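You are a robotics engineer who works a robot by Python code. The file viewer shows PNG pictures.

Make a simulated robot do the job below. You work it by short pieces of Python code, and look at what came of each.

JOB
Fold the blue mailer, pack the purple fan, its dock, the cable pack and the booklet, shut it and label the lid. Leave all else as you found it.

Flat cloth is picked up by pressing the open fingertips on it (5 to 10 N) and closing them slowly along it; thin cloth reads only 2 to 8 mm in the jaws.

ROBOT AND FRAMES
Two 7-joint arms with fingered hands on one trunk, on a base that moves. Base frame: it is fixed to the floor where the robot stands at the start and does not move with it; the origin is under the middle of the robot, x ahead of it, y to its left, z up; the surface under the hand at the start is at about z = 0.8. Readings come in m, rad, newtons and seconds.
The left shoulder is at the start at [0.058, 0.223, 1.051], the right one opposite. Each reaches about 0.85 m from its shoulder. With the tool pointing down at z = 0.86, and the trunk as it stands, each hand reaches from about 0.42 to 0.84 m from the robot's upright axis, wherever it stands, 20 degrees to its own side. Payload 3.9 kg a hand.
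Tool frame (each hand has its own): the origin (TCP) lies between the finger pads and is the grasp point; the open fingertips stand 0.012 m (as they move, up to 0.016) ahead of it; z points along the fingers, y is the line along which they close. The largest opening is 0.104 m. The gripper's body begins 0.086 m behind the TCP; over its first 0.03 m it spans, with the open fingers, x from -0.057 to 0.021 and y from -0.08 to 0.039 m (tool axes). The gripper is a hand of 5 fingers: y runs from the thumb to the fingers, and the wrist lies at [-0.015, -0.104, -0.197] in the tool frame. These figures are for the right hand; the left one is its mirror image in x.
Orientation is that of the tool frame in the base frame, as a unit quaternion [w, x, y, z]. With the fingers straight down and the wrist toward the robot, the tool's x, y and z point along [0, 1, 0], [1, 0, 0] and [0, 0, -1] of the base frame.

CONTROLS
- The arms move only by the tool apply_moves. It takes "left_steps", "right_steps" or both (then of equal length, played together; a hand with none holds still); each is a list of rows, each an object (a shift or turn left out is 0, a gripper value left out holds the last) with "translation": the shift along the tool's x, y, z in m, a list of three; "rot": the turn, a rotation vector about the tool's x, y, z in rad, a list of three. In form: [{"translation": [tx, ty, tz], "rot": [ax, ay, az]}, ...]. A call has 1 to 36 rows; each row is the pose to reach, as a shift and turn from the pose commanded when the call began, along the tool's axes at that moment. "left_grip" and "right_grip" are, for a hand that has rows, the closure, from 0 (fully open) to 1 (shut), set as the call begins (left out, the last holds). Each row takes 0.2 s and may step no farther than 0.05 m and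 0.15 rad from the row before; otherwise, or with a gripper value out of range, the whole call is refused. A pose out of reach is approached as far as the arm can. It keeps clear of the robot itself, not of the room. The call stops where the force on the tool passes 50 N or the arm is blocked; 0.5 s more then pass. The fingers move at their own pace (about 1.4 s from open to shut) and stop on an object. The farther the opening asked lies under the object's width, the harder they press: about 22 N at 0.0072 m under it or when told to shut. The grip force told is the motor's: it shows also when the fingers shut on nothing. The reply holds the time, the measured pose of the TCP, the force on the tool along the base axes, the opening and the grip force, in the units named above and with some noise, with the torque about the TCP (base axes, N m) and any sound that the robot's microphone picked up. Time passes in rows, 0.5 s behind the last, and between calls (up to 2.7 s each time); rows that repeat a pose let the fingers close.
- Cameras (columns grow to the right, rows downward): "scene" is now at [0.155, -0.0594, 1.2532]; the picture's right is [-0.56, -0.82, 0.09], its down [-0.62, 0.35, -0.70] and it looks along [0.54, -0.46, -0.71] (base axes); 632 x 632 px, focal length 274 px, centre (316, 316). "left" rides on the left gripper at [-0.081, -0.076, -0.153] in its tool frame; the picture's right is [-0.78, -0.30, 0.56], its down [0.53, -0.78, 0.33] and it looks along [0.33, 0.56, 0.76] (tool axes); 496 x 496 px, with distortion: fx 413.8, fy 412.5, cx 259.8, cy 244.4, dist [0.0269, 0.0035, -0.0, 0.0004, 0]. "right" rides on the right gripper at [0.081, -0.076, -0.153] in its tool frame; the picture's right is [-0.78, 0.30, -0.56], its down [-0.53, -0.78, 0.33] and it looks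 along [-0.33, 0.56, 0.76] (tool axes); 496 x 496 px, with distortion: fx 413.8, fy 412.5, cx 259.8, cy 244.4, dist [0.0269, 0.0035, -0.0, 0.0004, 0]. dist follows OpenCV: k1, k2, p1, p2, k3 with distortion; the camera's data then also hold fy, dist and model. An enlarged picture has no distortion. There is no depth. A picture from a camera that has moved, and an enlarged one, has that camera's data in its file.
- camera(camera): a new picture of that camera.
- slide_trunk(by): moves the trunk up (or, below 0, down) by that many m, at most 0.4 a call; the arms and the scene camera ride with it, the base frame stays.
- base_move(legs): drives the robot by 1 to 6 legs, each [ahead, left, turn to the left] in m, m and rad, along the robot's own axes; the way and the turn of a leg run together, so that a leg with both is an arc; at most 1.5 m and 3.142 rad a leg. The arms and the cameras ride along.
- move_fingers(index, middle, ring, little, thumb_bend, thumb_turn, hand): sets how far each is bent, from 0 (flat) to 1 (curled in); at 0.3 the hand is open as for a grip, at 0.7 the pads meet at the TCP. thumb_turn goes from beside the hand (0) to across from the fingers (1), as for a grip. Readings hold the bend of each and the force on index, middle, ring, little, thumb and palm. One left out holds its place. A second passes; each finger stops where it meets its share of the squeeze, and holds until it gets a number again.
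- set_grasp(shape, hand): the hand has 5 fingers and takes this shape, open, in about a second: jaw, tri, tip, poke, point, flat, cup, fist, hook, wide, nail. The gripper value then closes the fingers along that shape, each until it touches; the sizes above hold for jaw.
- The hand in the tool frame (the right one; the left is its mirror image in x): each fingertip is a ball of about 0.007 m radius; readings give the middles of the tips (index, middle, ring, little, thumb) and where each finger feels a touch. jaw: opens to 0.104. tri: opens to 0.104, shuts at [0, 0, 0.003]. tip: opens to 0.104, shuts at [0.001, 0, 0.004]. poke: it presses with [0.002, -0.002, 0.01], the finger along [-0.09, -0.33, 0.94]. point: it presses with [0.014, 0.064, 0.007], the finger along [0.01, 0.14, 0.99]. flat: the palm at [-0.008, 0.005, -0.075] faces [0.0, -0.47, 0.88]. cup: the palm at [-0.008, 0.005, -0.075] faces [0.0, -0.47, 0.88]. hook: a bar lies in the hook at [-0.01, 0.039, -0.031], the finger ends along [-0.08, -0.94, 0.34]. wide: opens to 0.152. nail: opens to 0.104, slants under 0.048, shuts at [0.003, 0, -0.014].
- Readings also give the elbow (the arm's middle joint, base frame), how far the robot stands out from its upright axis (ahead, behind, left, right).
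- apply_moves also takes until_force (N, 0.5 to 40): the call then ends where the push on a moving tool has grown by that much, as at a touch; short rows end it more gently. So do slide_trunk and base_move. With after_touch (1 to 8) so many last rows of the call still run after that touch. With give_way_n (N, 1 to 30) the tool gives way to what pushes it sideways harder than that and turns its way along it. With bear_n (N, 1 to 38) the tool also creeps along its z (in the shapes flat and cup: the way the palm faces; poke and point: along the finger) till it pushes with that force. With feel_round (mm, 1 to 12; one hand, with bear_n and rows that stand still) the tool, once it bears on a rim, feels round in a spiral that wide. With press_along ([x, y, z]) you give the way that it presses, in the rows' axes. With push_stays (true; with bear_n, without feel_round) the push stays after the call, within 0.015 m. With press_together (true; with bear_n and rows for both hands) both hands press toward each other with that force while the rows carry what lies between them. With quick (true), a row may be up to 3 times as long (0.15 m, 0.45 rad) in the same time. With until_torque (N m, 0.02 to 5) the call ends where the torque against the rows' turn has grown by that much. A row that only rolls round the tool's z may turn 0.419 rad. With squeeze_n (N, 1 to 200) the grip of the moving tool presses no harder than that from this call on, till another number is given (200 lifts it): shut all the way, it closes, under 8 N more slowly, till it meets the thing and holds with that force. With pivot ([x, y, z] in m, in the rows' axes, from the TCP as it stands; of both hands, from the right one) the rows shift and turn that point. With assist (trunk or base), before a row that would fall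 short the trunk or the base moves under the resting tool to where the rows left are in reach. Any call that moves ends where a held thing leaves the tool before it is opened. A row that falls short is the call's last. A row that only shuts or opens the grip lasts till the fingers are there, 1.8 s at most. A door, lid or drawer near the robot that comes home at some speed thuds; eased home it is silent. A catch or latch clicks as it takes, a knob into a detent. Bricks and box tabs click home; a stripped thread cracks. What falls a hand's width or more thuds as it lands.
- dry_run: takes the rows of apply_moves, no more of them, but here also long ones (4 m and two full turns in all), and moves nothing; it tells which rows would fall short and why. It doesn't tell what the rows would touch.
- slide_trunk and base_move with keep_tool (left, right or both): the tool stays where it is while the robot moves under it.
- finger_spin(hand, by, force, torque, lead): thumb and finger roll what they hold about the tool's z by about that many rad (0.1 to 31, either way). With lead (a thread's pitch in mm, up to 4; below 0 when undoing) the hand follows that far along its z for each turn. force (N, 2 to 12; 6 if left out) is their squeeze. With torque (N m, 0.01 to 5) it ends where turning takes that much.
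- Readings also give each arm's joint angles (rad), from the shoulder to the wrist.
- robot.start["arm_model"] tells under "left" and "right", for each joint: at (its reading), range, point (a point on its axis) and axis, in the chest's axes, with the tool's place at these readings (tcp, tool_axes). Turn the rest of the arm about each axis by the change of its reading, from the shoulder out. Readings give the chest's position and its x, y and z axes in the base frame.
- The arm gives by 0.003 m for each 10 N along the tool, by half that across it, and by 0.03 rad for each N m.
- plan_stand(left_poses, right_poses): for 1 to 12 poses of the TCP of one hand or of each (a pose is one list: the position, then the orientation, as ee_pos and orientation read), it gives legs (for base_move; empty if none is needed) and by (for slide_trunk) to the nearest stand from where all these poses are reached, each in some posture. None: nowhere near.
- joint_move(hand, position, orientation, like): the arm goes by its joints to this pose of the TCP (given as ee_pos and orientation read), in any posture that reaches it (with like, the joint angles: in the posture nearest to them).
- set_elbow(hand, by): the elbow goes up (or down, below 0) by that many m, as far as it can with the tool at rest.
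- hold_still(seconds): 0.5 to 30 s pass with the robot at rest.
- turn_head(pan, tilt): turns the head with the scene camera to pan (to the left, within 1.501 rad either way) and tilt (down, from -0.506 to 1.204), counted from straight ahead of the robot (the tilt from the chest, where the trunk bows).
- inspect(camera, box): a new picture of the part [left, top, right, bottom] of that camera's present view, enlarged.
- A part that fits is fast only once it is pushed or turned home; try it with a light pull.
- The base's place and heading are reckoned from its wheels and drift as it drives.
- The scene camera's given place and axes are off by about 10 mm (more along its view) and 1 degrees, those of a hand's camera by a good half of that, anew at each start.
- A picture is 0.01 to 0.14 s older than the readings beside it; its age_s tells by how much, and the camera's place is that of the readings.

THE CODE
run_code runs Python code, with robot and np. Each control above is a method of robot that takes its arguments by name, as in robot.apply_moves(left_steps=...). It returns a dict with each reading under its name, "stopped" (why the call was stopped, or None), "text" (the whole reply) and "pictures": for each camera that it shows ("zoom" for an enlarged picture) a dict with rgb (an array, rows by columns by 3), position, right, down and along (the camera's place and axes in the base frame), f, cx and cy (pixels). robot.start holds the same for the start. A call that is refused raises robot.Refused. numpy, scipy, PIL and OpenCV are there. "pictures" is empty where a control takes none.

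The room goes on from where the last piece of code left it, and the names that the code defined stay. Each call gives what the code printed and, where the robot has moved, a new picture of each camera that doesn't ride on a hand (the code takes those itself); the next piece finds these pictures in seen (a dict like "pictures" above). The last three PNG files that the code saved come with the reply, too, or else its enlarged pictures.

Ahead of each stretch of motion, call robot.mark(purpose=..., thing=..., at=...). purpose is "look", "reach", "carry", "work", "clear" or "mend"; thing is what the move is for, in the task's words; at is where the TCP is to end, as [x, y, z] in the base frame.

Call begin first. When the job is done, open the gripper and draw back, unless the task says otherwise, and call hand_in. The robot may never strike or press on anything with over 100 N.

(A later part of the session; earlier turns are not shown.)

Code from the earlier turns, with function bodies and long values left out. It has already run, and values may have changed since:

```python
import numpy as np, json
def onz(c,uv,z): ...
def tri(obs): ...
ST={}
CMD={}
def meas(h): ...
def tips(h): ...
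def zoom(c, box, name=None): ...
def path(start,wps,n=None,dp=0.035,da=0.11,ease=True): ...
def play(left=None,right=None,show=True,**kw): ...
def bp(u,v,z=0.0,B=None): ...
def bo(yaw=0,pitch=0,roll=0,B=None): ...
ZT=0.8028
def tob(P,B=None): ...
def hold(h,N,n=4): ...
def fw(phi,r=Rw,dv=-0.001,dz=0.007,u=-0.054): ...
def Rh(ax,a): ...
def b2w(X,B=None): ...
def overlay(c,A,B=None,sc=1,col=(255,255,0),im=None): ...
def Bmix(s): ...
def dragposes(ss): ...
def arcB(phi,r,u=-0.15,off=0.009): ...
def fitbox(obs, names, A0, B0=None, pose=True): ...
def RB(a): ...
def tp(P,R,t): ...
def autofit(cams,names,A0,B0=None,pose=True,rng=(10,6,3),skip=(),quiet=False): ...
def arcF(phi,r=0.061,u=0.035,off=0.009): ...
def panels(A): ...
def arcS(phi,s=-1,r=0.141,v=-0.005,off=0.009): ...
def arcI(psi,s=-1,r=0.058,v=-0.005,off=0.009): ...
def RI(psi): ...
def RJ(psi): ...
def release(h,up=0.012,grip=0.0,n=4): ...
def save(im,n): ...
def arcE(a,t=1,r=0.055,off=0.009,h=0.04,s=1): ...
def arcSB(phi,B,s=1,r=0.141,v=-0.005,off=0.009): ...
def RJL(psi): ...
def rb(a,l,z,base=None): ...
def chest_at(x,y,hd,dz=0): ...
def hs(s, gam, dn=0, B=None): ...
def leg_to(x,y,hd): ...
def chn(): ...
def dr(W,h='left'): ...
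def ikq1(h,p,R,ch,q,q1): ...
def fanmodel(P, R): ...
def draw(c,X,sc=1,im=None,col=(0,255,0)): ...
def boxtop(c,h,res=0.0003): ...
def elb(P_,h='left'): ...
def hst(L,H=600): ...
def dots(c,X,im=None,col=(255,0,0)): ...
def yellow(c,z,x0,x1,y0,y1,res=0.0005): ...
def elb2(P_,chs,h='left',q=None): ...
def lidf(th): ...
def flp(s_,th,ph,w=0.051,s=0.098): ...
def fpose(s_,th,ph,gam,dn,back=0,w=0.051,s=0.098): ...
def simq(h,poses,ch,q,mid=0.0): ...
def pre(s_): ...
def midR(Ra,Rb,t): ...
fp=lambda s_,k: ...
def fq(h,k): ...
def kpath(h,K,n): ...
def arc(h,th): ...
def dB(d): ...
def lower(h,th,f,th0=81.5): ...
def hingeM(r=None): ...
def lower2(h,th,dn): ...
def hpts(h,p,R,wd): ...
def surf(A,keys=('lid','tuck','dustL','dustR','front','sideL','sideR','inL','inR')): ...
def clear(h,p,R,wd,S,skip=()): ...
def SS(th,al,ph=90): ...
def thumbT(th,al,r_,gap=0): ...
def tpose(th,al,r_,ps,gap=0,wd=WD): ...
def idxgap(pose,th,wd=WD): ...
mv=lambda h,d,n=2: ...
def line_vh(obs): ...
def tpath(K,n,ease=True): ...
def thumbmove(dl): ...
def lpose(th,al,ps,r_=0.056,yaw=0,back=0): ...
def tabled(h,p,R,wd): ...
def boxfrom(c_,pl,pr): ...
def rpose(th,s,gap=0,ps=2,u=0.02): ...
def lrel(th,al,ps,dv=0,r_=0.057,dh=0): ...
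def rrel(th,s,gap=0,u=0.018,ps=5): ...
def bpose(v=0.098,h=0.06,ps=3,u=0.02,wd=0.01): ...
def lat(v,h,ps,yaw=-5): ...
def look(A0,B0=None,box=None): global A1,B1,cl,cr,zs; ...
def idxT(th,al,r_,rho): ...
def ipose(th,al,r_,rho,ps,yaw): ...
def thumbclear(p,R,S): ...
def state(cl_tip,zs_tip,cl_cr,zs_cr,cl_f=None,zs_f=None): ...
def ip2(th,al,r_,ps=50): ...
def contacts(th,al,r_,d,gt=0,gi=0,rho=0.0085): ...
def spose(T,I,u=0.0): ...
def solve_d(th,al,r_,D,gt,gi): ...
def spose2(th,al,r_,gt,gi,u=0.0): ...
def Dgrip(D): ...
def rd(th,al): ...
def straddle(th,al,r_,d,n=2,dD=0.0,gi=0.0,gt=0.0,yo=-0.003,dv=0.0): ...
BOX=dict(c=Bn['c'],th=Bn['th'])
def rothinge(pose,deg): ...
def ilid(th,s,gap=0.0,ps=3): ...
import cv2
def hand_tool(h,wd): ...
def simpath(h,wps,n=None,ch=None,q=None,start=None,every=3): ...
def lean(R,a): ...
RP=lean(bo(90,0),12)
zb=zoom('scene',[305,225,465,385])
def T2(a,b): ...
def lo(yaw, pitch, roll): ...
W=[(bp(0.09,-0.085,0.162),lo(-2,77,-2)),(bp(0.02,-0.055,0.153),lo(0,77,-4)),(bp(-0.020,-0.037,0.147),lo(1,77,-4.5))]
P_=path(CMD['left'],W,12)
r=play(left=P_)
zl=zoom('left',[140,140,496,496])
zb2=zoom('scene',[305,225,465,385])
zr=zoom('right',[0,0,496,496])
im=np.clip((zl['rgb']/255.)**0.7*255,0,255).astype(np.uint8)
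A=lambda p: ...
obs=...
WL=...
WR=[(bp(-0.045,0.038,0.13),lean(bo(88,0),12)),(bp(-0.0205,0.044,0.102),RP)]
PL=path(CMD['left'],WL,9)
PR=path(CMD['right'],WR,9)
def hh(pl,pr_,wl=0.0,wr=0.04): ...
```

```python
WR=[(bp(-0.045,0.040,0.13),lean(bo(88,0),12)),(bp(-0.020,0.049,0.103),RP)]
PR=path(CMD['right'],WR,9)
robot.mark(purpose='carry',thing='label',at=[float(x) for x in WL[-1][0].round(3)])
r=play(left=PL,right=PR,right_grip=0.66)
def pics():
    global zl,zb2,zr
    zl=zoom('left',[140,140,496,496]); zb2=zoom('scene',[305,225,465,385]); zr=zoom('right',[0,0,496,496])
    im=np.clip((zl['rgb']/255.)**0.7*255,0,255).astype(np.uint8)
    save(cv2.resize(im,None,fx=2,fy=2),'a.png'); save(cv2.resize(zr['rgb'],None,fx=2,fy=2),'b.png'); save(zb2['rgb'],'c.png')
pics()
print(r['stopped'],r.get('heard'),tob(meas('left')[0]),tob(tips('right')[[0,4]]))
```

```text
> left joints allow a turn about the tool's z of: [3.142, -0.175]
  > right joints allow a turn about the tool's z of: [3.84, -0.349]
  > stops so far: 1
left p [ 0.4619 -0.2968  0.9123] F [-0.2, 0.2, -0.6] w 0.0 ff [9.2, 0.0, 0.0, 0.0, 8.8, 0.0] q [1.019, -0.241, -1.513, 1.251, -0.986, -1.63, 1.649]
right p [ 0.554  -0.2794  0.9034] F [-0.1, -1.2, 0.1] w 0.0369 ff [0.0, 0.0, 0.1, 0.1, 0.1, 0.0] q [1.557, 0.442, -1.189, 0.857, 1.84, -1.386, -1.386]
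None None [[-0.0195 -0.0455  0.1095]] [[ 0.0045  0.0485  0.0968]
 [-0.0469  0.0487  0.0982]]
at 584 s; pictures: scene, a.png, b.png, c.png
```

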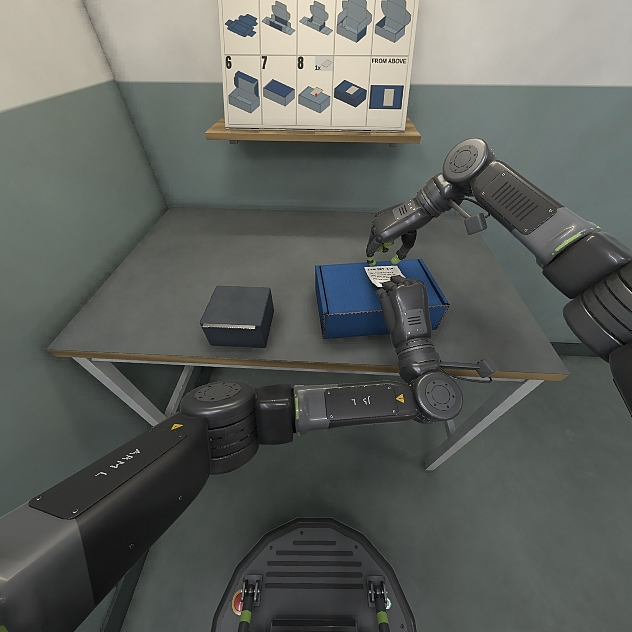

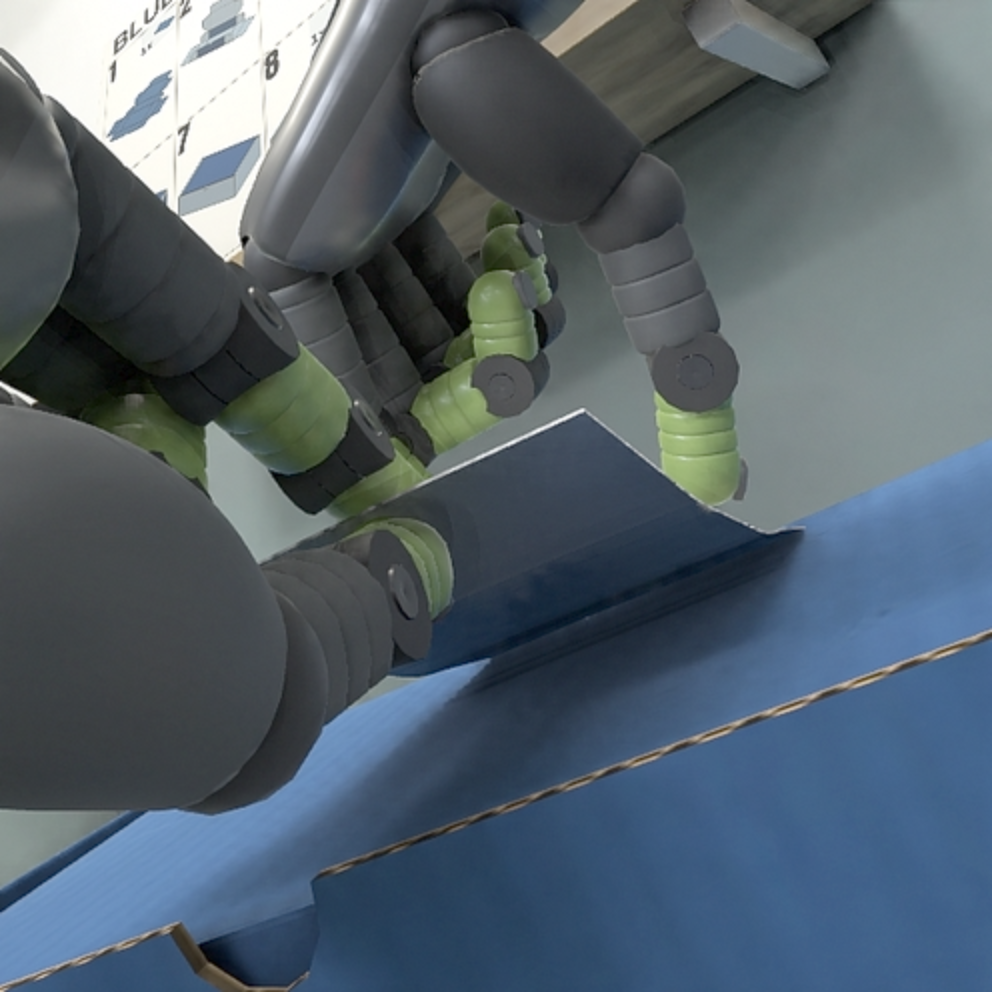

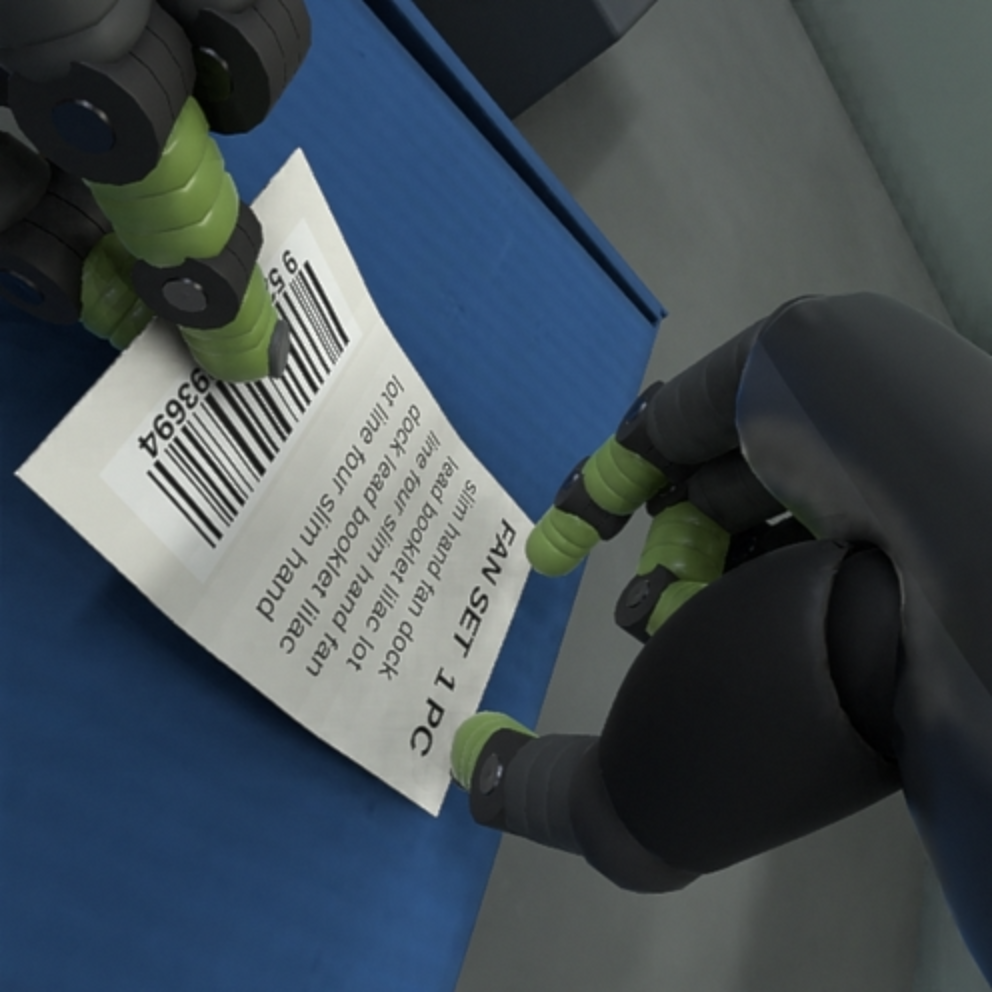

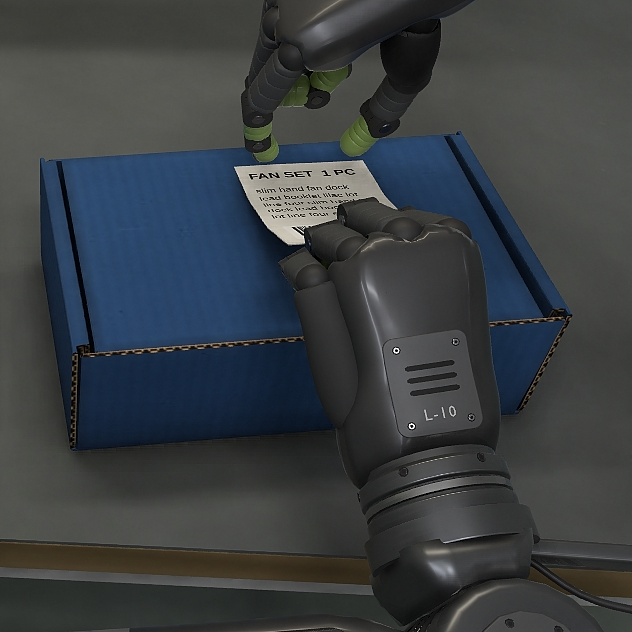

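```python
obs={'farR':[(zb2,A((364,160))),(zr,A((438,817))/2)],
'farR l':[(zl,A((805,528))/2),(zr,A((438,817))/2)],
'nearR l':[(zl,A((584,410))/2),(zr,A((14,473))/2)],
'box backL':[(zb2,A((40,160))),(zr,A((667,315))/2)]}
for k,o in obs.items():
    X,e=tri(o); print(k,tob(X).round(4),np.round(e,4))
for px in [(234,166),(364,160),(40,160),(461,133),(73,354),(572,317),(200,150),(420,138)]: print(px,tob(onz(zb2,px,ZT+0.077)).round(4))
for px in [(655,330),(585,585),(455,990),(438,817),(530,565)]: print('r',px,tob(onz(zr,A(px)/2,ZT+0.077)).round(4))
```

```text
farR [[-0.0585  0.0558  0.0793]] [0.0022 0.0022]
farR l [[-0.0585  0.0614  0.0753]] [0.0022 0.0022]
nearR l [[-0.0572 -0.0497  0.1122]] [0.0023 0.0023]
box backL [[0.1282 0.0787 0.077 ]] [0.0021 0.0021]
(234, 166) [[0.0168 0.0579 0.077 ]]
(364, 160) [[-0.0599  0.0555  0.077 ]]
(40, 160) [[0.1281 0.0752 0.077 ]]
(461, 133) [[-0.1256  0.075   0.077 ]]
(73, 354) [[ 0.1276 -0.079   0.077 ]]
(572, 317) [[-0.1255 -0.08    0.077 ]]
(200, 150) [[0.0333 0.0749 0.077 ]]
(420, 138) [[-0.0995  0.0727  0.077 ]]
r (655, 330) [[0.1197 0.0782 0.077 ]]
r (585, 585) [[0.0172 0.0816 0.077 ]]
r (455, 990) [[-0.0855  0.0798  0.077 ]]
r (438, 817) [[-0.0567  0.0601  0.077 ]]
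r (530, 565) [[0.0104 0.0609 0.077 ]]
at 584 s; pictures: none, as the robot has not moved
```

```python
robot.mark(purpose='work',thing='label',at=[float(x) for x in bp(-0.020,0.049,0.085).round(3)])
r=play(right=path(CMD['right'],[(bp(-0.0205,0.049,0.081),RP)],6,ease=False),until_force=5)
pics()
print(r['stopped'],r.get('heard'),tob(meas('right')[0]),tob(CMD['right'][0]),tob(tips('right')[[0,4]]),dB(np.array(ST['right_force'])))
```

```text
STOPPED: stopped in row 5 (right hand): the force on the tool changed by as much as was asked; the commanded pose now lies on the row's line, as far along as the tool got
  > right joints allow a turn about the tool's z of: [3.84, -0.349]
  > stops so far: 1
  > stopped in row 5 (right hand): the force on the tool changed by as much as was asked; the commanded pose now lies on the row's line, as far along as the tool got
left p [ 0.4635 -0.2964  0.9125] F [-0.8, 1.2, 0.1] w 0.0 ff [9.5, 0.0, 0.1, 0.0, 9.4, 0.1] q [1.018, -0.241, -1.513, 1.25, -0.986, -1.628, 1.651]
right p [ 0.5519 -0.2807  0.8928] F [-0.1, 0.1, 0.8] w 0.03 ff [0.6, 0.0, 0.1, 0.0, 0.6, 0.0] q [1.536, 0.443, -1.182, 0.866, 1.831, -1.374, -1.391]
stopped in row 5 (right hand): the force on the tool changed by as much as was asked; the commanded pose now lies on the row's line, as far along as the tool got None [[-0.0218  0.0459  0.09  ]] [[-0.0218  0.0459  0.09  ]] [[-0.0037  0.0455  0.087 ]
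 [-0.0395  0.0451  0.088 ]] [ 0.1181 -0.0778  0.8   ]
at 585 s; pictures: scene, a.png, b.png, c.png
```

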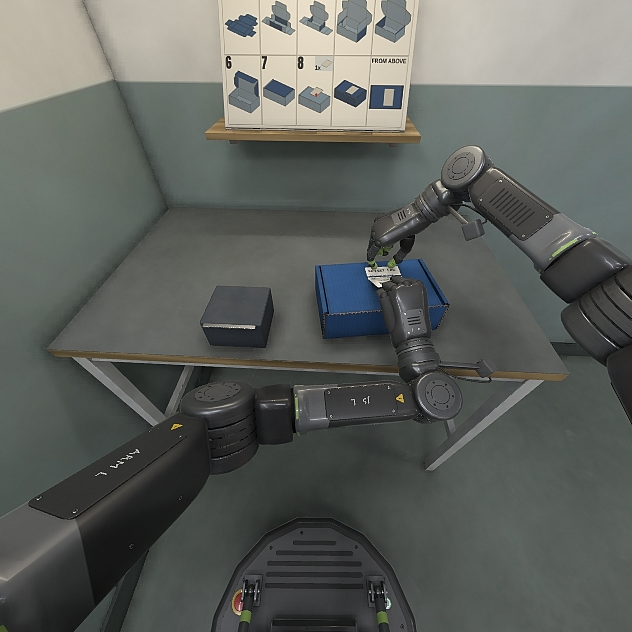

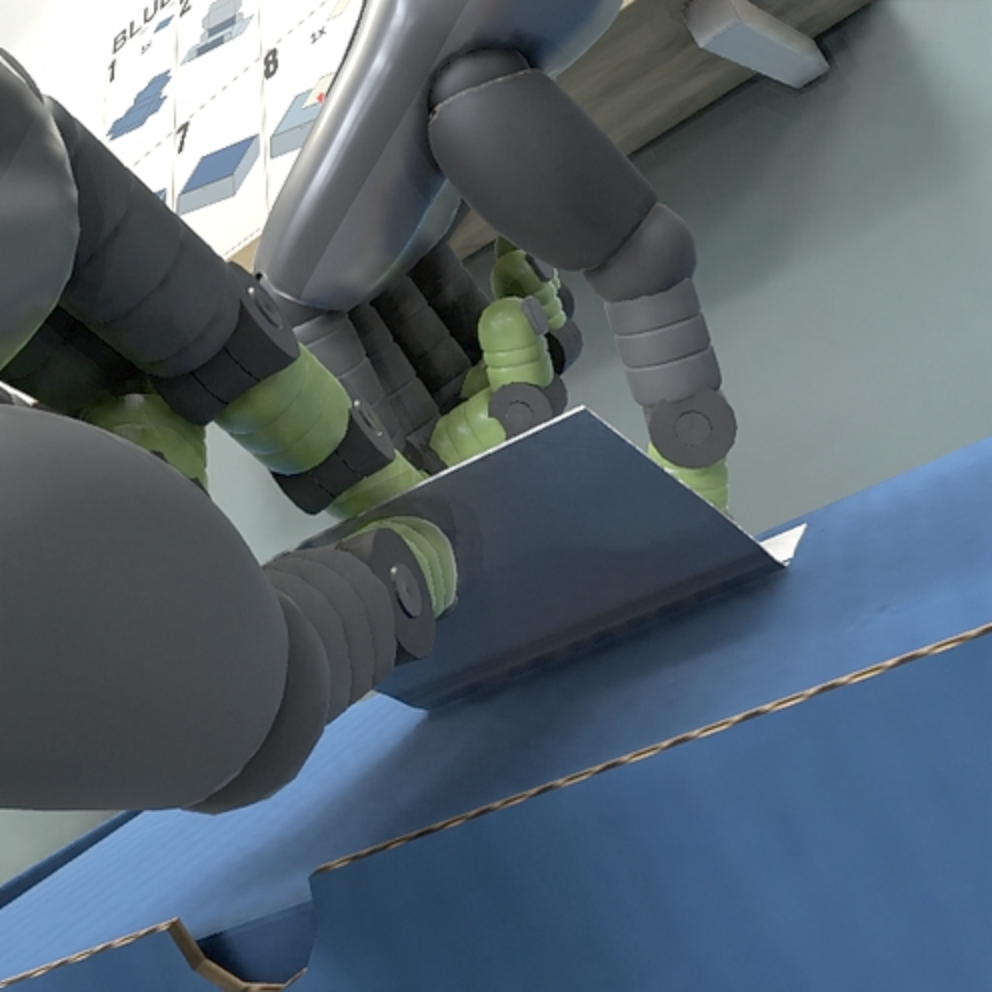

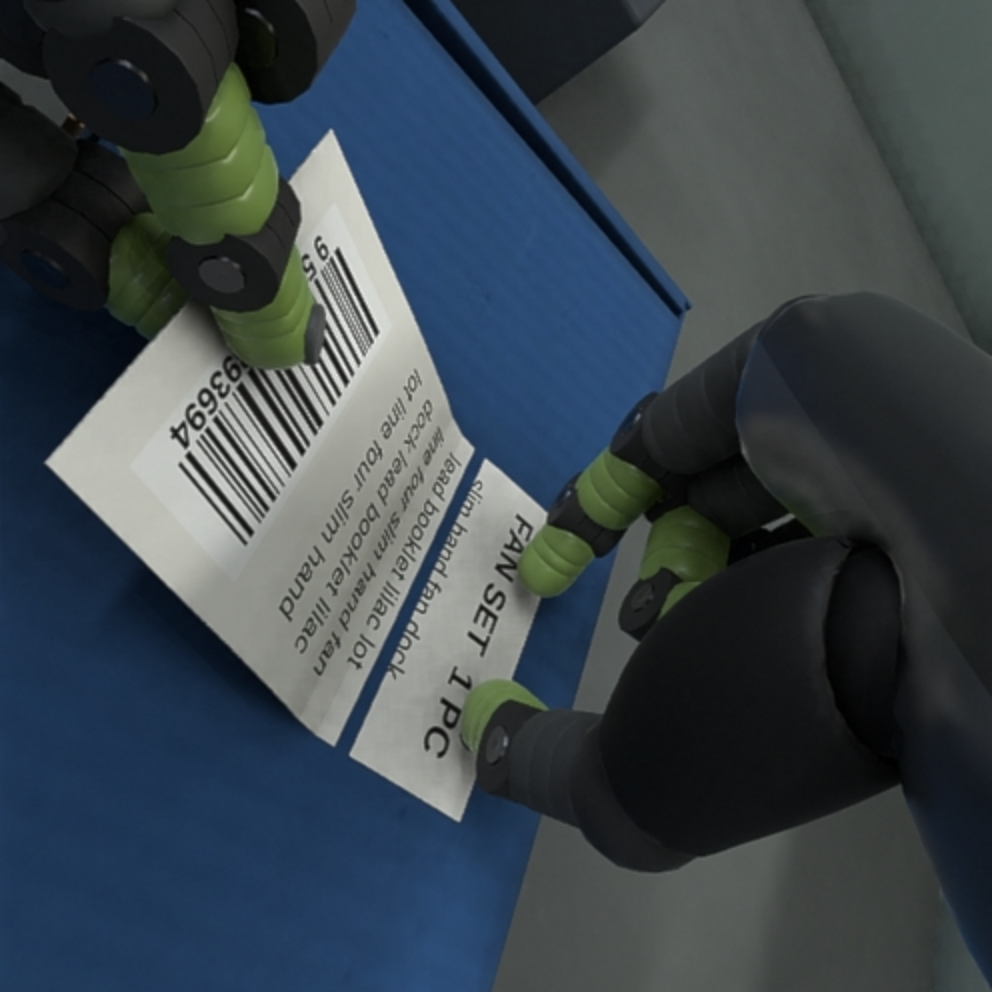

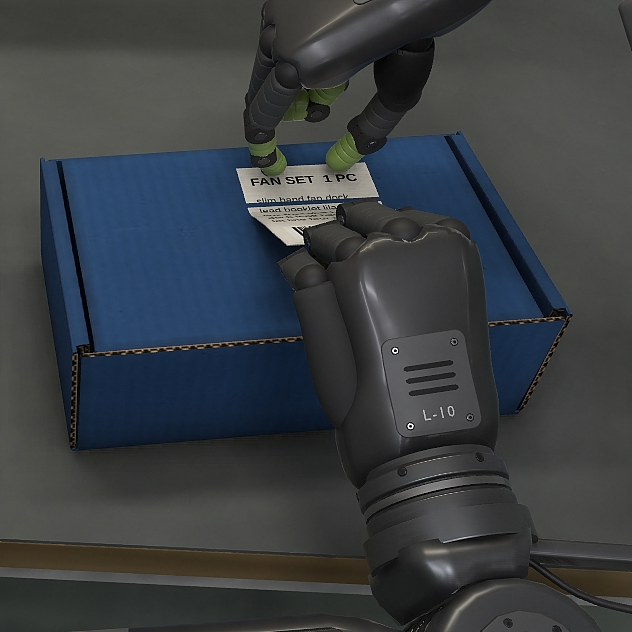

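```python
robot.mark(purpose='work',thing='label',at=[float(x) for x in bp(-0.021,0.046,0.086).round(3)])
pa=(CMD['right'][1].T@np.array([0,0,-1.0])).round(4).tolist(); print(pa)
r=play(right=[CMD['right']]*4,bear_n=4,press_along=pa,push_stays=True)
pics()
print(r['stopped'],r.get('heard'),tob(meas('right')[0]),tob(CMD['right'][0]),tob(tips('right')[[0,4]]),dB(np.array(ST['right_force'])),ST['right_fingertips'],ST['right_bend'],ST['right_touch'])
```

```text
[0.2077, 0.0008, 0.9782]
STOPPED: stopped in row 2 (right hand): the held thing left the tool; the commanded pose is now the measured one
  > right joints allow a turn about the tool's z of: [3.84, -0.349]
  > stops so far: 1
  > stopped in row 2 (right hand): the held thing left the tool; the commanded pose is now the measured one
left p [ 0.4634 -0.2962  0.9126] F [0.2, -0.4, 0.4] w 0.0 ff [9.5, 0.0, 0.1, 0.1, 9.4, 0.0] q [1.018, -0.239, -1.513, 1.25, -0.986, -1.628, 1.651]
right p [ 0.5526 -0.2804  0.8929] F [0.2, -0.9, 3.0] w 0.0366 ff [2.7, 0.0, 0.0, 0.1, 0.2, 0.1] q [1.536, 0.443, -1.18, 0.864, 1.829, -1.375, -1.391]
stopped in row 2 (right hand): the held thing left the tool; the commanded pose is now the measured one None [[-0.0217  0.0467  0.0901]] [[-0.0217  0.0467  0.0901]] [[ 0.0036  0.0476  0.0863]
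 [-0.0505  0.0475  0.087 ]] [-0.9218  0.0145  3.    ] [[0.0, 0.0253, 0.0039], [-0.0084, -0.0042, -0.0475], [-0.025, -0.0074, -0.0571], [-0.0355, -0.0077, -0.0644], [-0.0003, -0.0288, 0.0033]] [0.55, 0.94, 0.96, 0.97, 0.54, 1.0] [[0.0021, 0.0274, 0.0123], None, None, None, None]
at 586 s; pictures: scene, a.png, b.png, c.png
```

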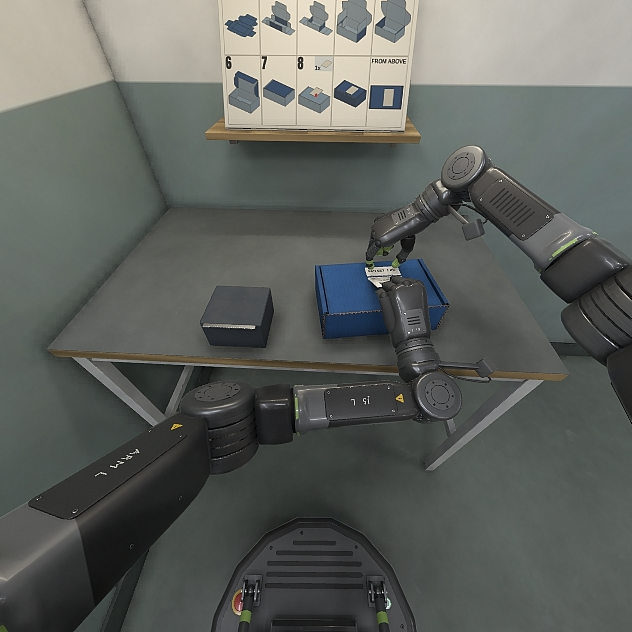

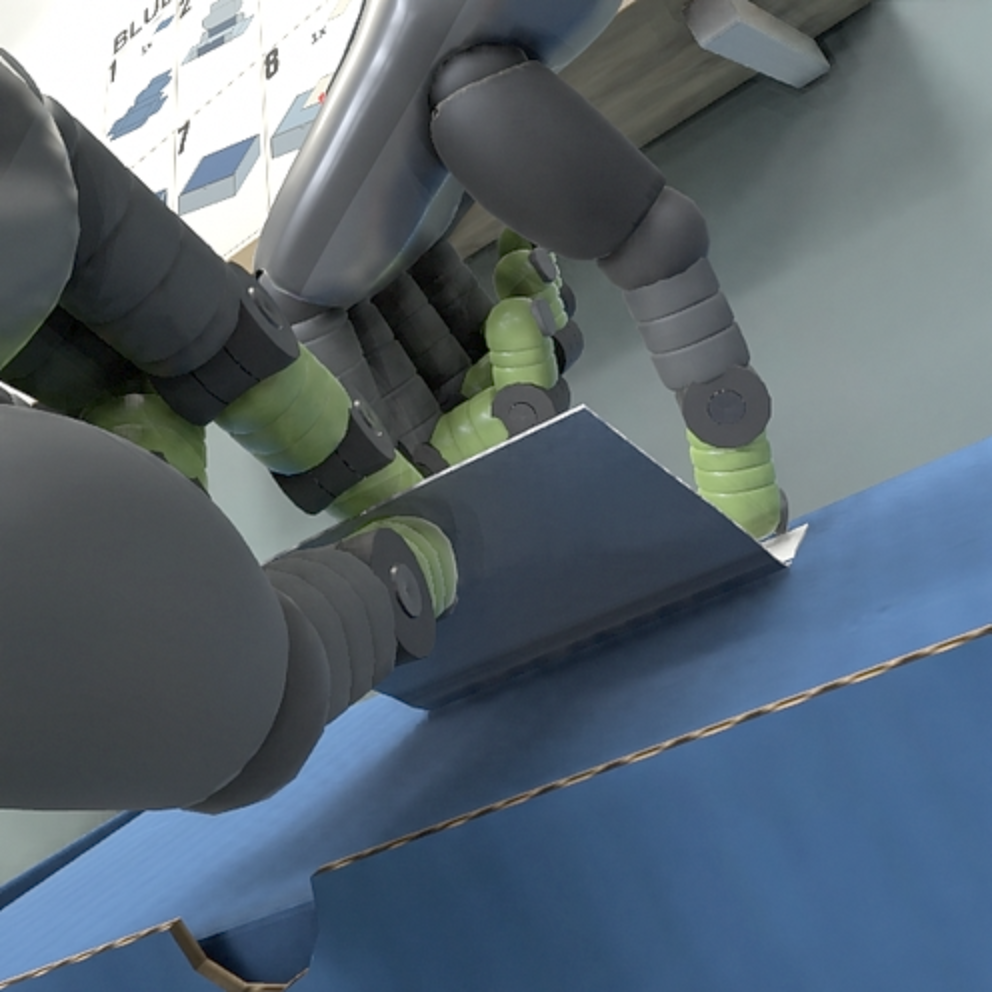

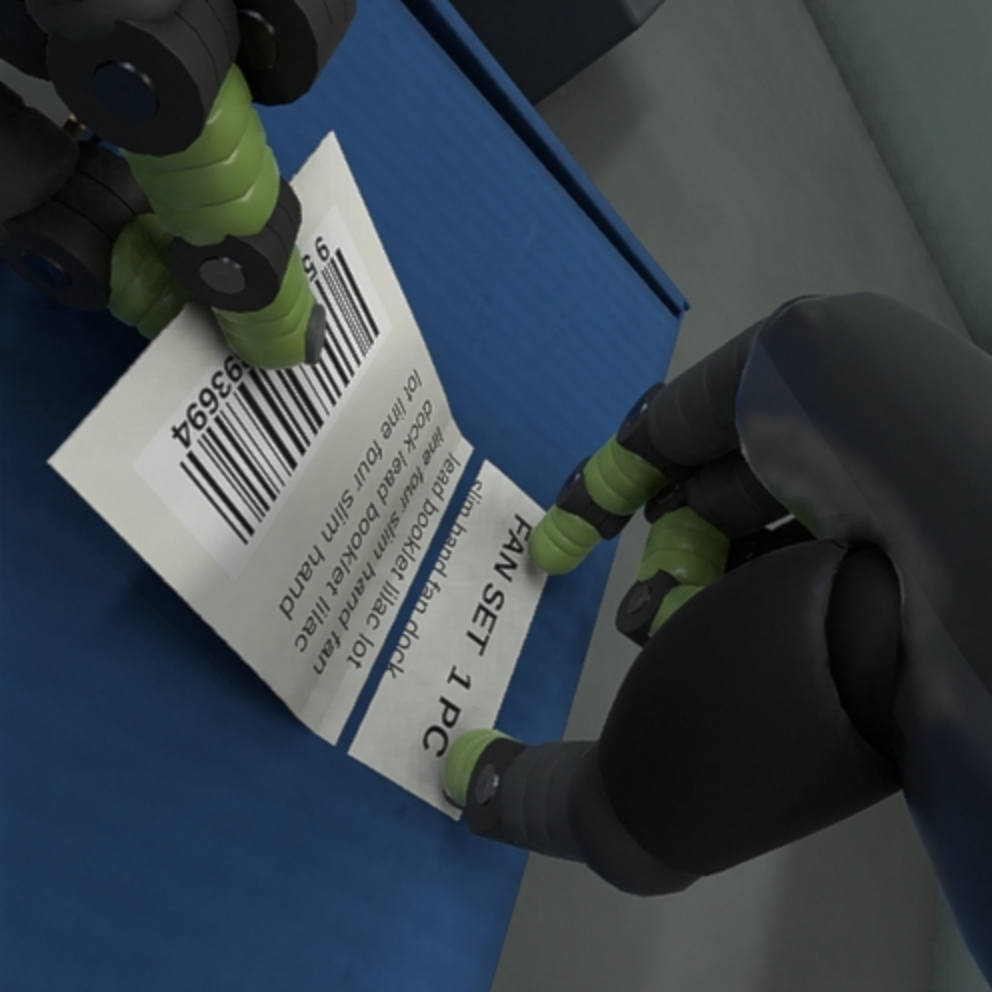

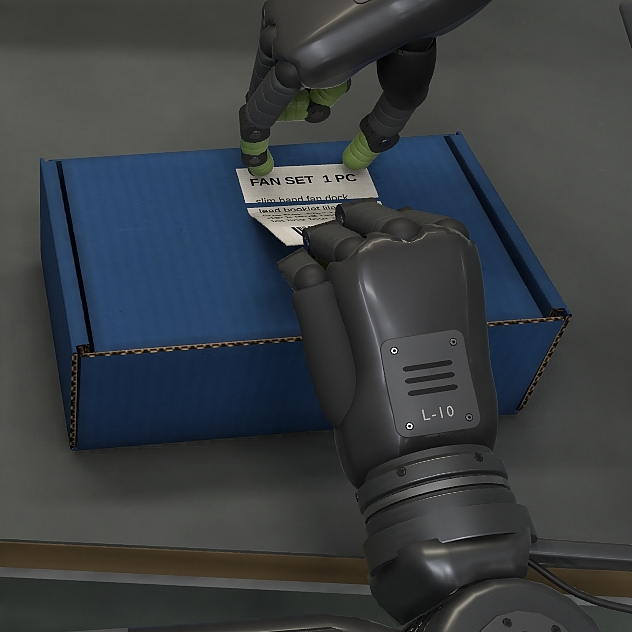

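```python
Rl=CMD['left'][1]
WL=[(bp(-0.0197,-0.0445,0.112),Rl),(bp(-0.0197,-0.047,0.114),Rl),(bp(-0.0197,-0.054,0.114),Rl),(bp(-0.0195,-0.064,0.114),Rl),(bp(-0.018,-0.075,0.114),Rl),(bp(-0.015,-0.084,0.114),Rl)]
robot.mark(purpose='clear',thing='label',at=[float(x) for x in WL[-1][0].round(3)])
r=play(left=WL,left_grip=0.88)
pics()
print(r['stopped'],r.get('heard'),tob(meas('left')[0]),tob(tips('right')[[0,4]]),dB(np.array(ST['right_force'])))
```

```text
> left joints allow a turn about the tool's z of: [3.316, -0.175]
  > stops so far: 1
left p [ 0.4247 -0.2984  0.9185] F [0.2, 0.1, -0.7] w 0.015 ff [0.0, 0.1, 0.1, 0.0, 0.7, 0.1] q [0.977, -0.229, -1.538, 1.377, -1.028, -1.71, 1.567]
right p [ 0.5525 -0.2801  0.8927] F [-0.5, -0.5, 1.5] w 0.0357 ff [1.2, 0.0, 0.1, 0.1, 0.4, 0.0] q [1.536, 0.443, -1.182, 0.864, 1.829, -1.375, -1.391]
None None [[-0.0135 -0.0822  0.1157]] [[ 0.0015  0.0474  0.0865]
 [-0.046   0.0475  0.0871]] [-0.389  -0.5905  1.5   ]
at 588 s; pictures: scene, a.png, b.png, c.png
```

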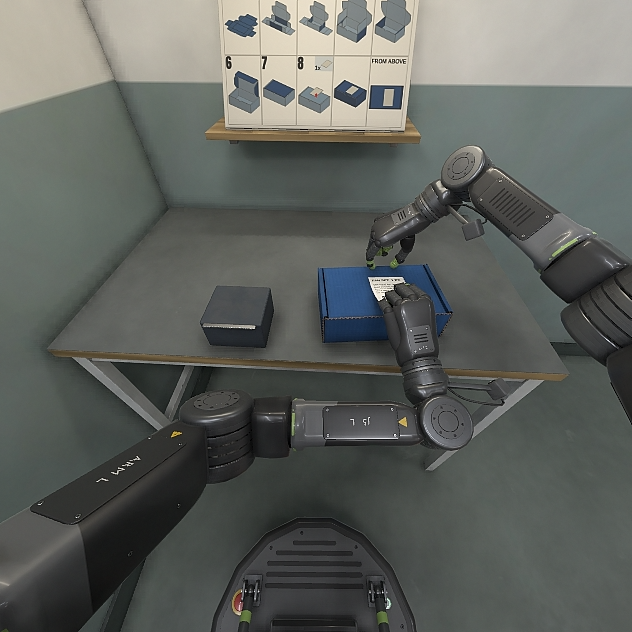

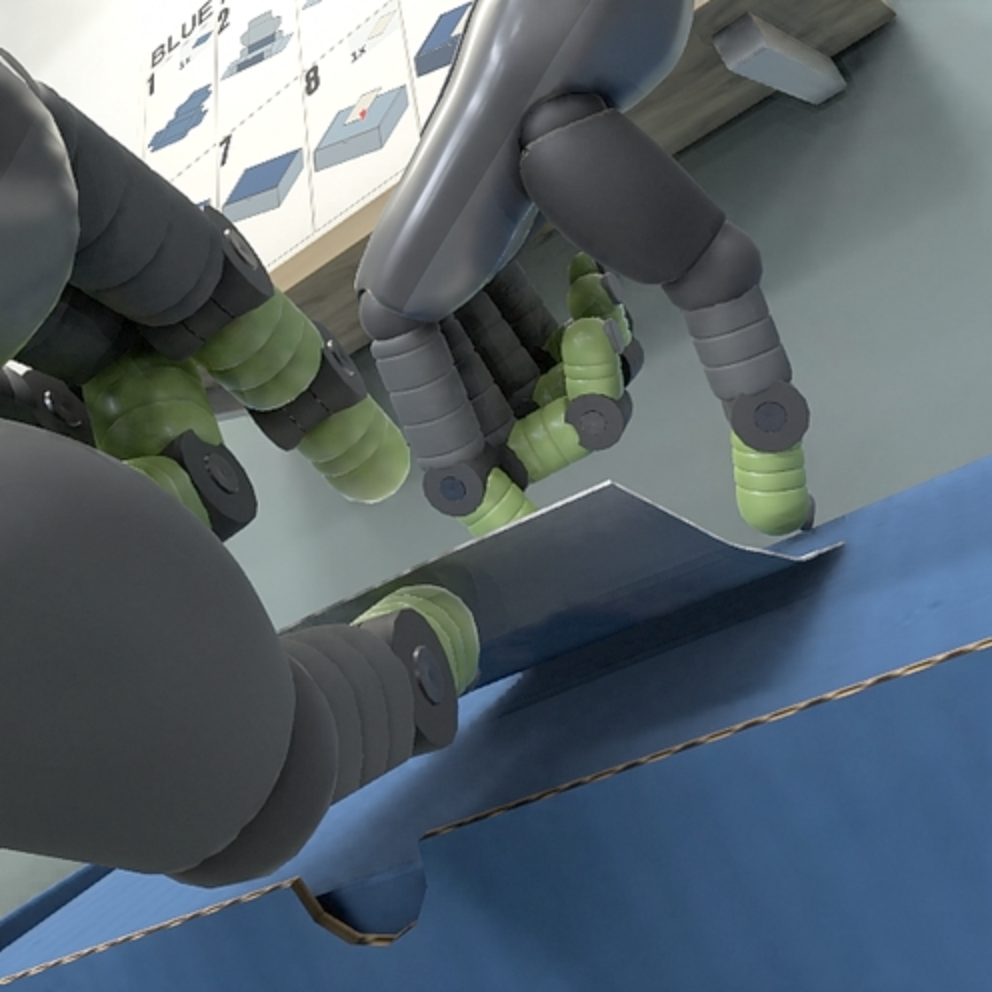

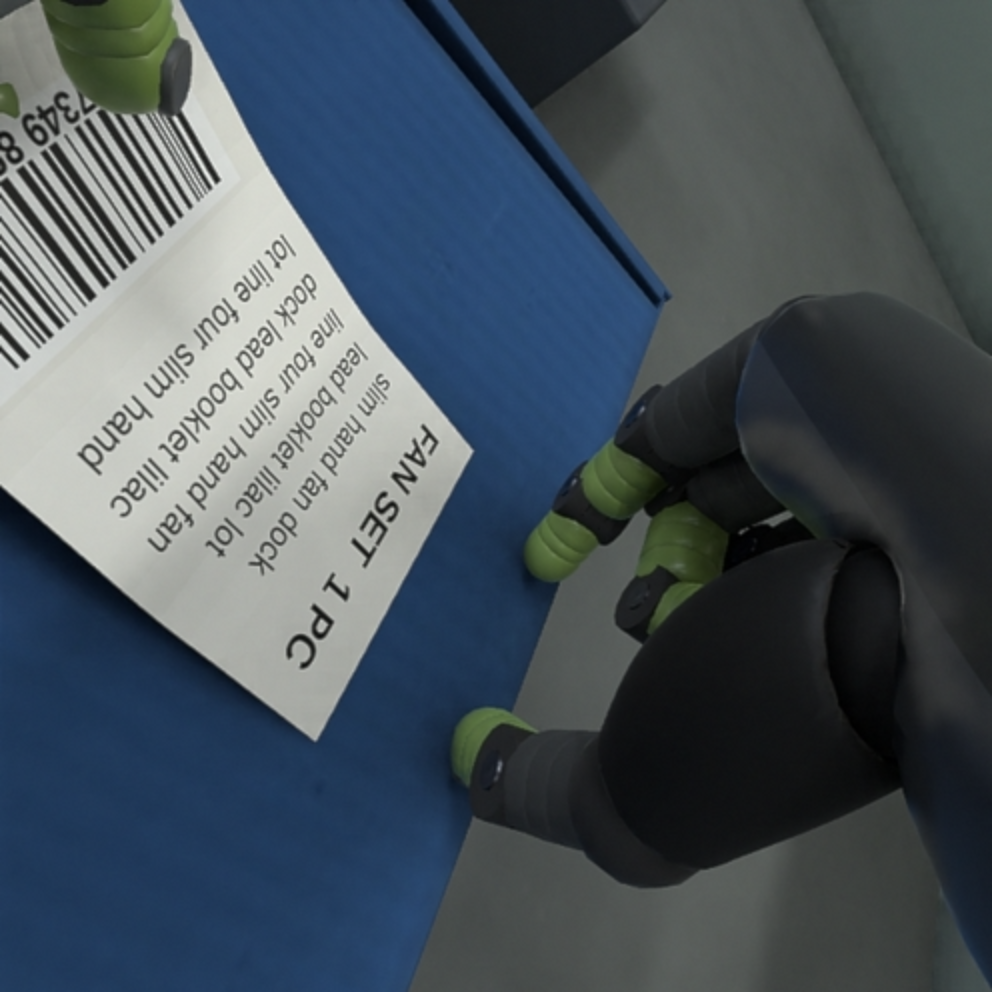

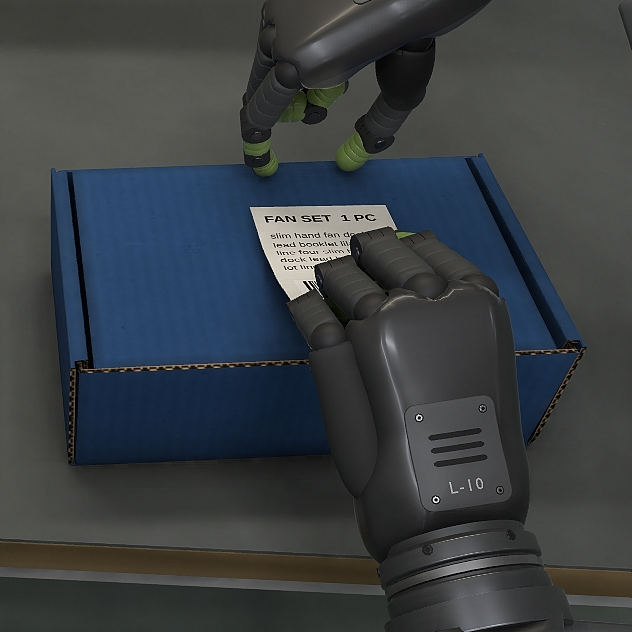

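```python
cs=[(71,370),(586,347),(52,169),(484,154)]
X=np.array([onz(zb2,c,ZT+0.077) for c in cs]); print(tob(X).round(4).tolist())
def fitbox(X):
    c=X.mean(0)[:2]
    d=(X[0]-X[1])+(X[2]-X[3]); e=(X[2]-X[0])+(X[3]-X[1])
    a1=np.degrees(np.arctan2(-d[0],d[1])); a2=np.degrees(np.arctan2(e[1],e[0]))
    return c,a1,a2
print(fitbox(X))
X0=np.array([onz(zb,c,ZT+0.077) for c in [(76,353),(575,315),(43,157),(464,131)]]); print(fitbox(X0),BOX)
obs={'farR':[(zl,A((845,544))/2),(zr,A((317,741))/2)],
'h2R':[(zl,A((803,560))/2),(zr,A((160,622))/2)],
'farL':[(zb2,A((250,207))),(zr,A((473,451))/2)],
'farR s':[(zb2,A((386,205))),(zr,A((317,741))/2)],
'box backL':[(zb2,A((52,169))),(zr,A((671,297))/2)]}
for k,o in obs.items():
    Xk,e=tri(o); print(k,tob(Xk).round(4),np.round(e,4))
def onu(c,px,u):
    d=c['along']+ (px[0]-c['cx'])/c['f']*c['right']+(px[1]-c['cy'])/c['f']*c['down']
    p0=tob(c['position'])[0]; p1=tob(c['position']+d)[0]; t=(u-p0[0])/(p1[0]-p0[0]); return p0+t*(p1-p0)
for px in [(611,483),(728,541),(803,560),(845,544)]: print(px,onu(zl,A(px)/2,-0.052).round(4))
print(tob(tips('left')[[0,4]]),ST['left_touch'],ST['left_fingertips'])
z3=zoom('right',[0,0,200,200]); z4=zoom('left',[230,290,400,460])
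save(hst([z3['rgb'],np.clip((z4['rgb']/255.)**0.6*255,0,255).astype(np.uint8)],700),'a.png')
```

```text
[[0.1298, -0.0894, 0.077], [-0.1236, -0.1007, 0.077], [0.1219, 0.0661, 0.077], [-0.1318, 0.0537, 0.077]]
(array([ 0.4855, -0.273 ]), np.float64(8.956711071200727), np.float64(8.668595439523722))
(array([ 0.5008, -0.2682]), np.float64(11.56634531099999), np.float64(11.532119159914988)) {'c': array([ 0.5025, -0.2686]), 'th': 11.628044448491558}
farR [[-0.0587  0.0199  0.0745]] [0.0016 0.0016]
h2R [[-0.0561 -0.0188  0.0796]] [0.0016 0.0016]
farL [[0.0165 0.0219 0.0781]] [0.0017 0.0017]
farR s [[-0.0591  0.0162  0.0778]] [0.0019 0.0019]
box backL [[0.1221 0.0681 0.0776]] [0.0018 0.0018]
(611, 483) [-0.052  -0.0886  0.1059]
(728, 541) [-0.052  -0.0408  0.0892]
(803, 560) [-0.052  0.015  0.075]
(845, 544) [-0.052   0.0827  0.0662]
[[-0.0138 -0.0741  0.1263]
 [-0.0151 -0.0848  0.0988]] [None, None, None, None, [-0.0006, -0.0099, 0.0047]] [[-0.0013, 0.0127, 0.0041], [0.009, -0.0042, -0.0469], [0.0244, -0.007, -0.0563], [0.0358, -0.0081, -0.0623], [-0.0001, -0.0168, 0.0033]]
at 588 s; pictures: a.png
```

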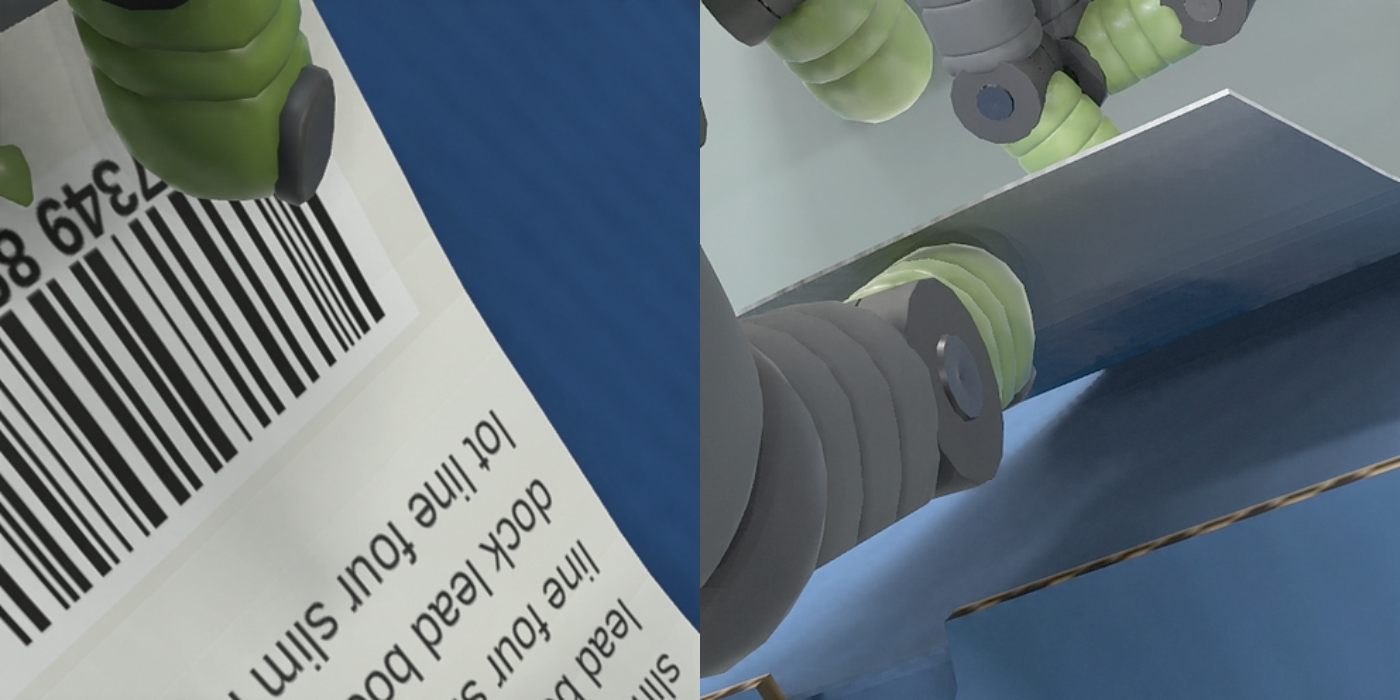

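```python
Pfar=[bp(-0.0589,0.018,0.077),bp(0.0165,0.0215,0.077)]
BOX_old=dict(BOX); BOX['c']=np.array([0.4872,-0.2734]); BOX['th']=8.9
print('far',tob(np.array(Pfar)).round(4).tolist())
pL,RL=meas('left'); ct=np.array(ST['left_touch'][4]); print('contact',tob(pL+RL@ct).round(4),'TCP',tob(pL).round(4),'cmd',tob(CMD['left'][0]).round(4))
print('right tips',tob(tips('right')[[0,4]]).round(4).tolist(), tob(CMD['right'][0]))
print('box corners',tob(X).round(4).tolist())
RL2=lo(3.0,62,-3)
for ln,pi_ in [(12,8),(5,8),(0,8)]:
    RP2=lean(bo(90,pi_),ln)
    print(ln,[hh((bp(-0.02,-0.041,0.11),RL2),(bp(-0.02,v,0.088),RP2),0.015,0.0) for v in (0.04,0.0,-0.008)])
    simpath('right',[(bp(-0.02,0.04,0.10),RP2),(bp(-0.02,-0.008,0.088),RP2)],every=10)
print(dr([(bp(-0.02,-0.041,0.109),RL2)],'left'))
```

```text
far [[-0.0556, 0.0367, 0.077], [0.0199, 0.0366, 0.077]]
contact [[-0.0165 -0.0644  0.1049]] TCP [[-0.015  -0.0656  0.1157]] cmd [[-0.0166 -0.0673  0.114 ]]
right tips [[0.0062, 0.0632, 0.0865], [-0.0413, 0.0656, 0.0871]] [[-0.017   0.0635  0.0901]]
box corners [[0.1278, -0.0796, 0.077], [-0.1258, -0.0788, 0.077], [0.1274, 0.0761, 0.077], [-0.1267, 0.0758, 0.077]]
12 [(np.float64(0.045), 1, 3), (np.float64(0.014), 2, 3), (np.float64(0.008), 2, 3)]
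0 [ 0.544 -0.283  0.9  ] [ 1.51  0.5  -1.15  0.94  1.87 -1.35 -1.36  0.26 -0.52  1.04  0.54 -0.4   1.09  0.    0.  ]
3 [ 0.482 -0.294  0.891] [ 1.37  0.72 -1.1   1.34  1.91 -1.23 -1.21  0.22 -0.59  1.02  0.48 -0.43  1.07  0.    0.  ]
5 [(np.float64(0.051), 0, 2), (np.float64(0.016), 0, 1), (np.float64(0.01), 0, 1)]
0 [ 0.547 -0.283  0.9  ] [ 1.53  0.45 -1.16  0.83  1.88 -1.41 -1.39  0.27 -0.5   1.05  0.55 -0.4   1.09  0.    0.  ]
3 [ 0.482 -0.294  0.891] [ 1.41  0.66 -1.11  1.21  1.95 -1.35 -1.2   0.24 -0.57  1.02  0.5  -0.42  1.07  0.    0.  ]
0 [(np.float64(0.054), 0, 1), (np.float64(0.017), 0, 1), (np.float64(0.011), 0, 1)]
0 [ 0.55  -0.282  0.899] [ 1.55  0.42 -1.17  0.78  1.87 -1.43 -1.4   0.27 -0.5   1.05  0.56 -0.39  1.09  0.    0.  ]
4 [ 0.482 -0.294  0.891] [ 1.43  0.6  -1.12  1.1   1.97 -1.44 -1.2   0.25 -0.55  1.03  0.52 -0.42  1.07  0.    0.  ]
every row is in reach
at 588 s; pictures: scene
```

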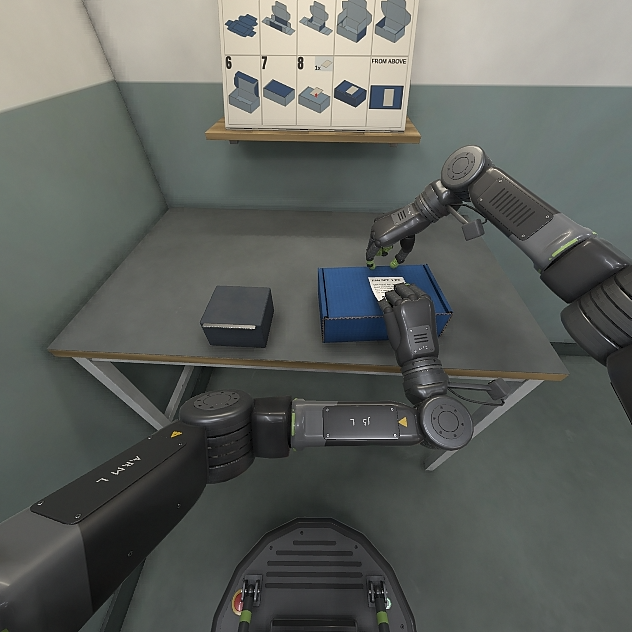

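```python
RL2=lo(4.0,62,-4.5); RP2=lean(bo(90,8),6)
p0,R0=CMD['left']; pr0,Rr0=CMD['right']
WLf=(bp(-0.0185,-0.045,0.109),RL2)
PL=[(p0,R0)]+path(CMD['left'],[WLf],7)
PR=path(CMD['right'],[(pr0+np.array([0,0,0.016]),Rr0),(bp(-0.0195,0.041,0.106),RP2)],8)
print([tob(p[0]).round(3).tolist() for p in PR])
robot.mark(purpose='mend',thing='label',at=[float(x) for x in WLf[0].round(3)])
r=play(left=PL,right=PR,right_grip=1.0,squeeze_n=10)
pics()
print(r['stopped'],r.get('heard'),tob(meas('left')[0]),tob(tips('right')[[0,4]]),ST['left_touch'],ST['right_fingertips'])
```

```text
[[[-0.017, 0.064, 0.1]], [[-0.017, 0.064, 0.106]], [[-0.017, 0.063, 0.106]], [[-0.017, 0.06, 0.106]], [[-0.018, 0.056, 0.106]], [[-0.018, 0.051, 0.106]], [[-0.019, 0.046, 0.106]], [[-0.02, 0.041, 0.106]]]
  > left joints allow a turn about the tool's z of: [3.316, -0.175]
  > right joints allow a turn about the tool's z of: [3.84, -0.349]
  > stops so far: 1
left p [ 0.4449 -0.2971  0.9129] F [-0.5, 1.4, -0.1] w 0.014 ff [0.0, 0.0, 0.0, 0.0, 0.7, 0.0] q [1.019, -0.225, -1.478, 1.388, -0.86, -1.672, 1.541]
right p [ 0.5299 -0.2857  0.9093] F [0.3, -0.7, 0.8] w 0.0 ff [0.0, 0.0, 0.0, 0.0, 0.0, 0.1] q [1.504, 0.497, -1.107, 0.902, 1.929, -1.433, -1.311]
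None None [[-0.0169 -0.0455  0.1101]] [[-0.0144  0.0386  0.103 ]
 [-0.0246  0.0409  0.103 ]] [None, None, None, None, [0.0001, -0.0094, 0.0058]] [[0.0021, 0.0038, 0.0039], [-0.0083, -0.0046, -0.0486], [-0.0253, -0.0077, -0.0568], [-0.0362, -0.0076, -0.0639], [-0.0003, -0.0063, 0.0027]]
at 590 s; pictures: scene, a.png, b.png, c.png
```

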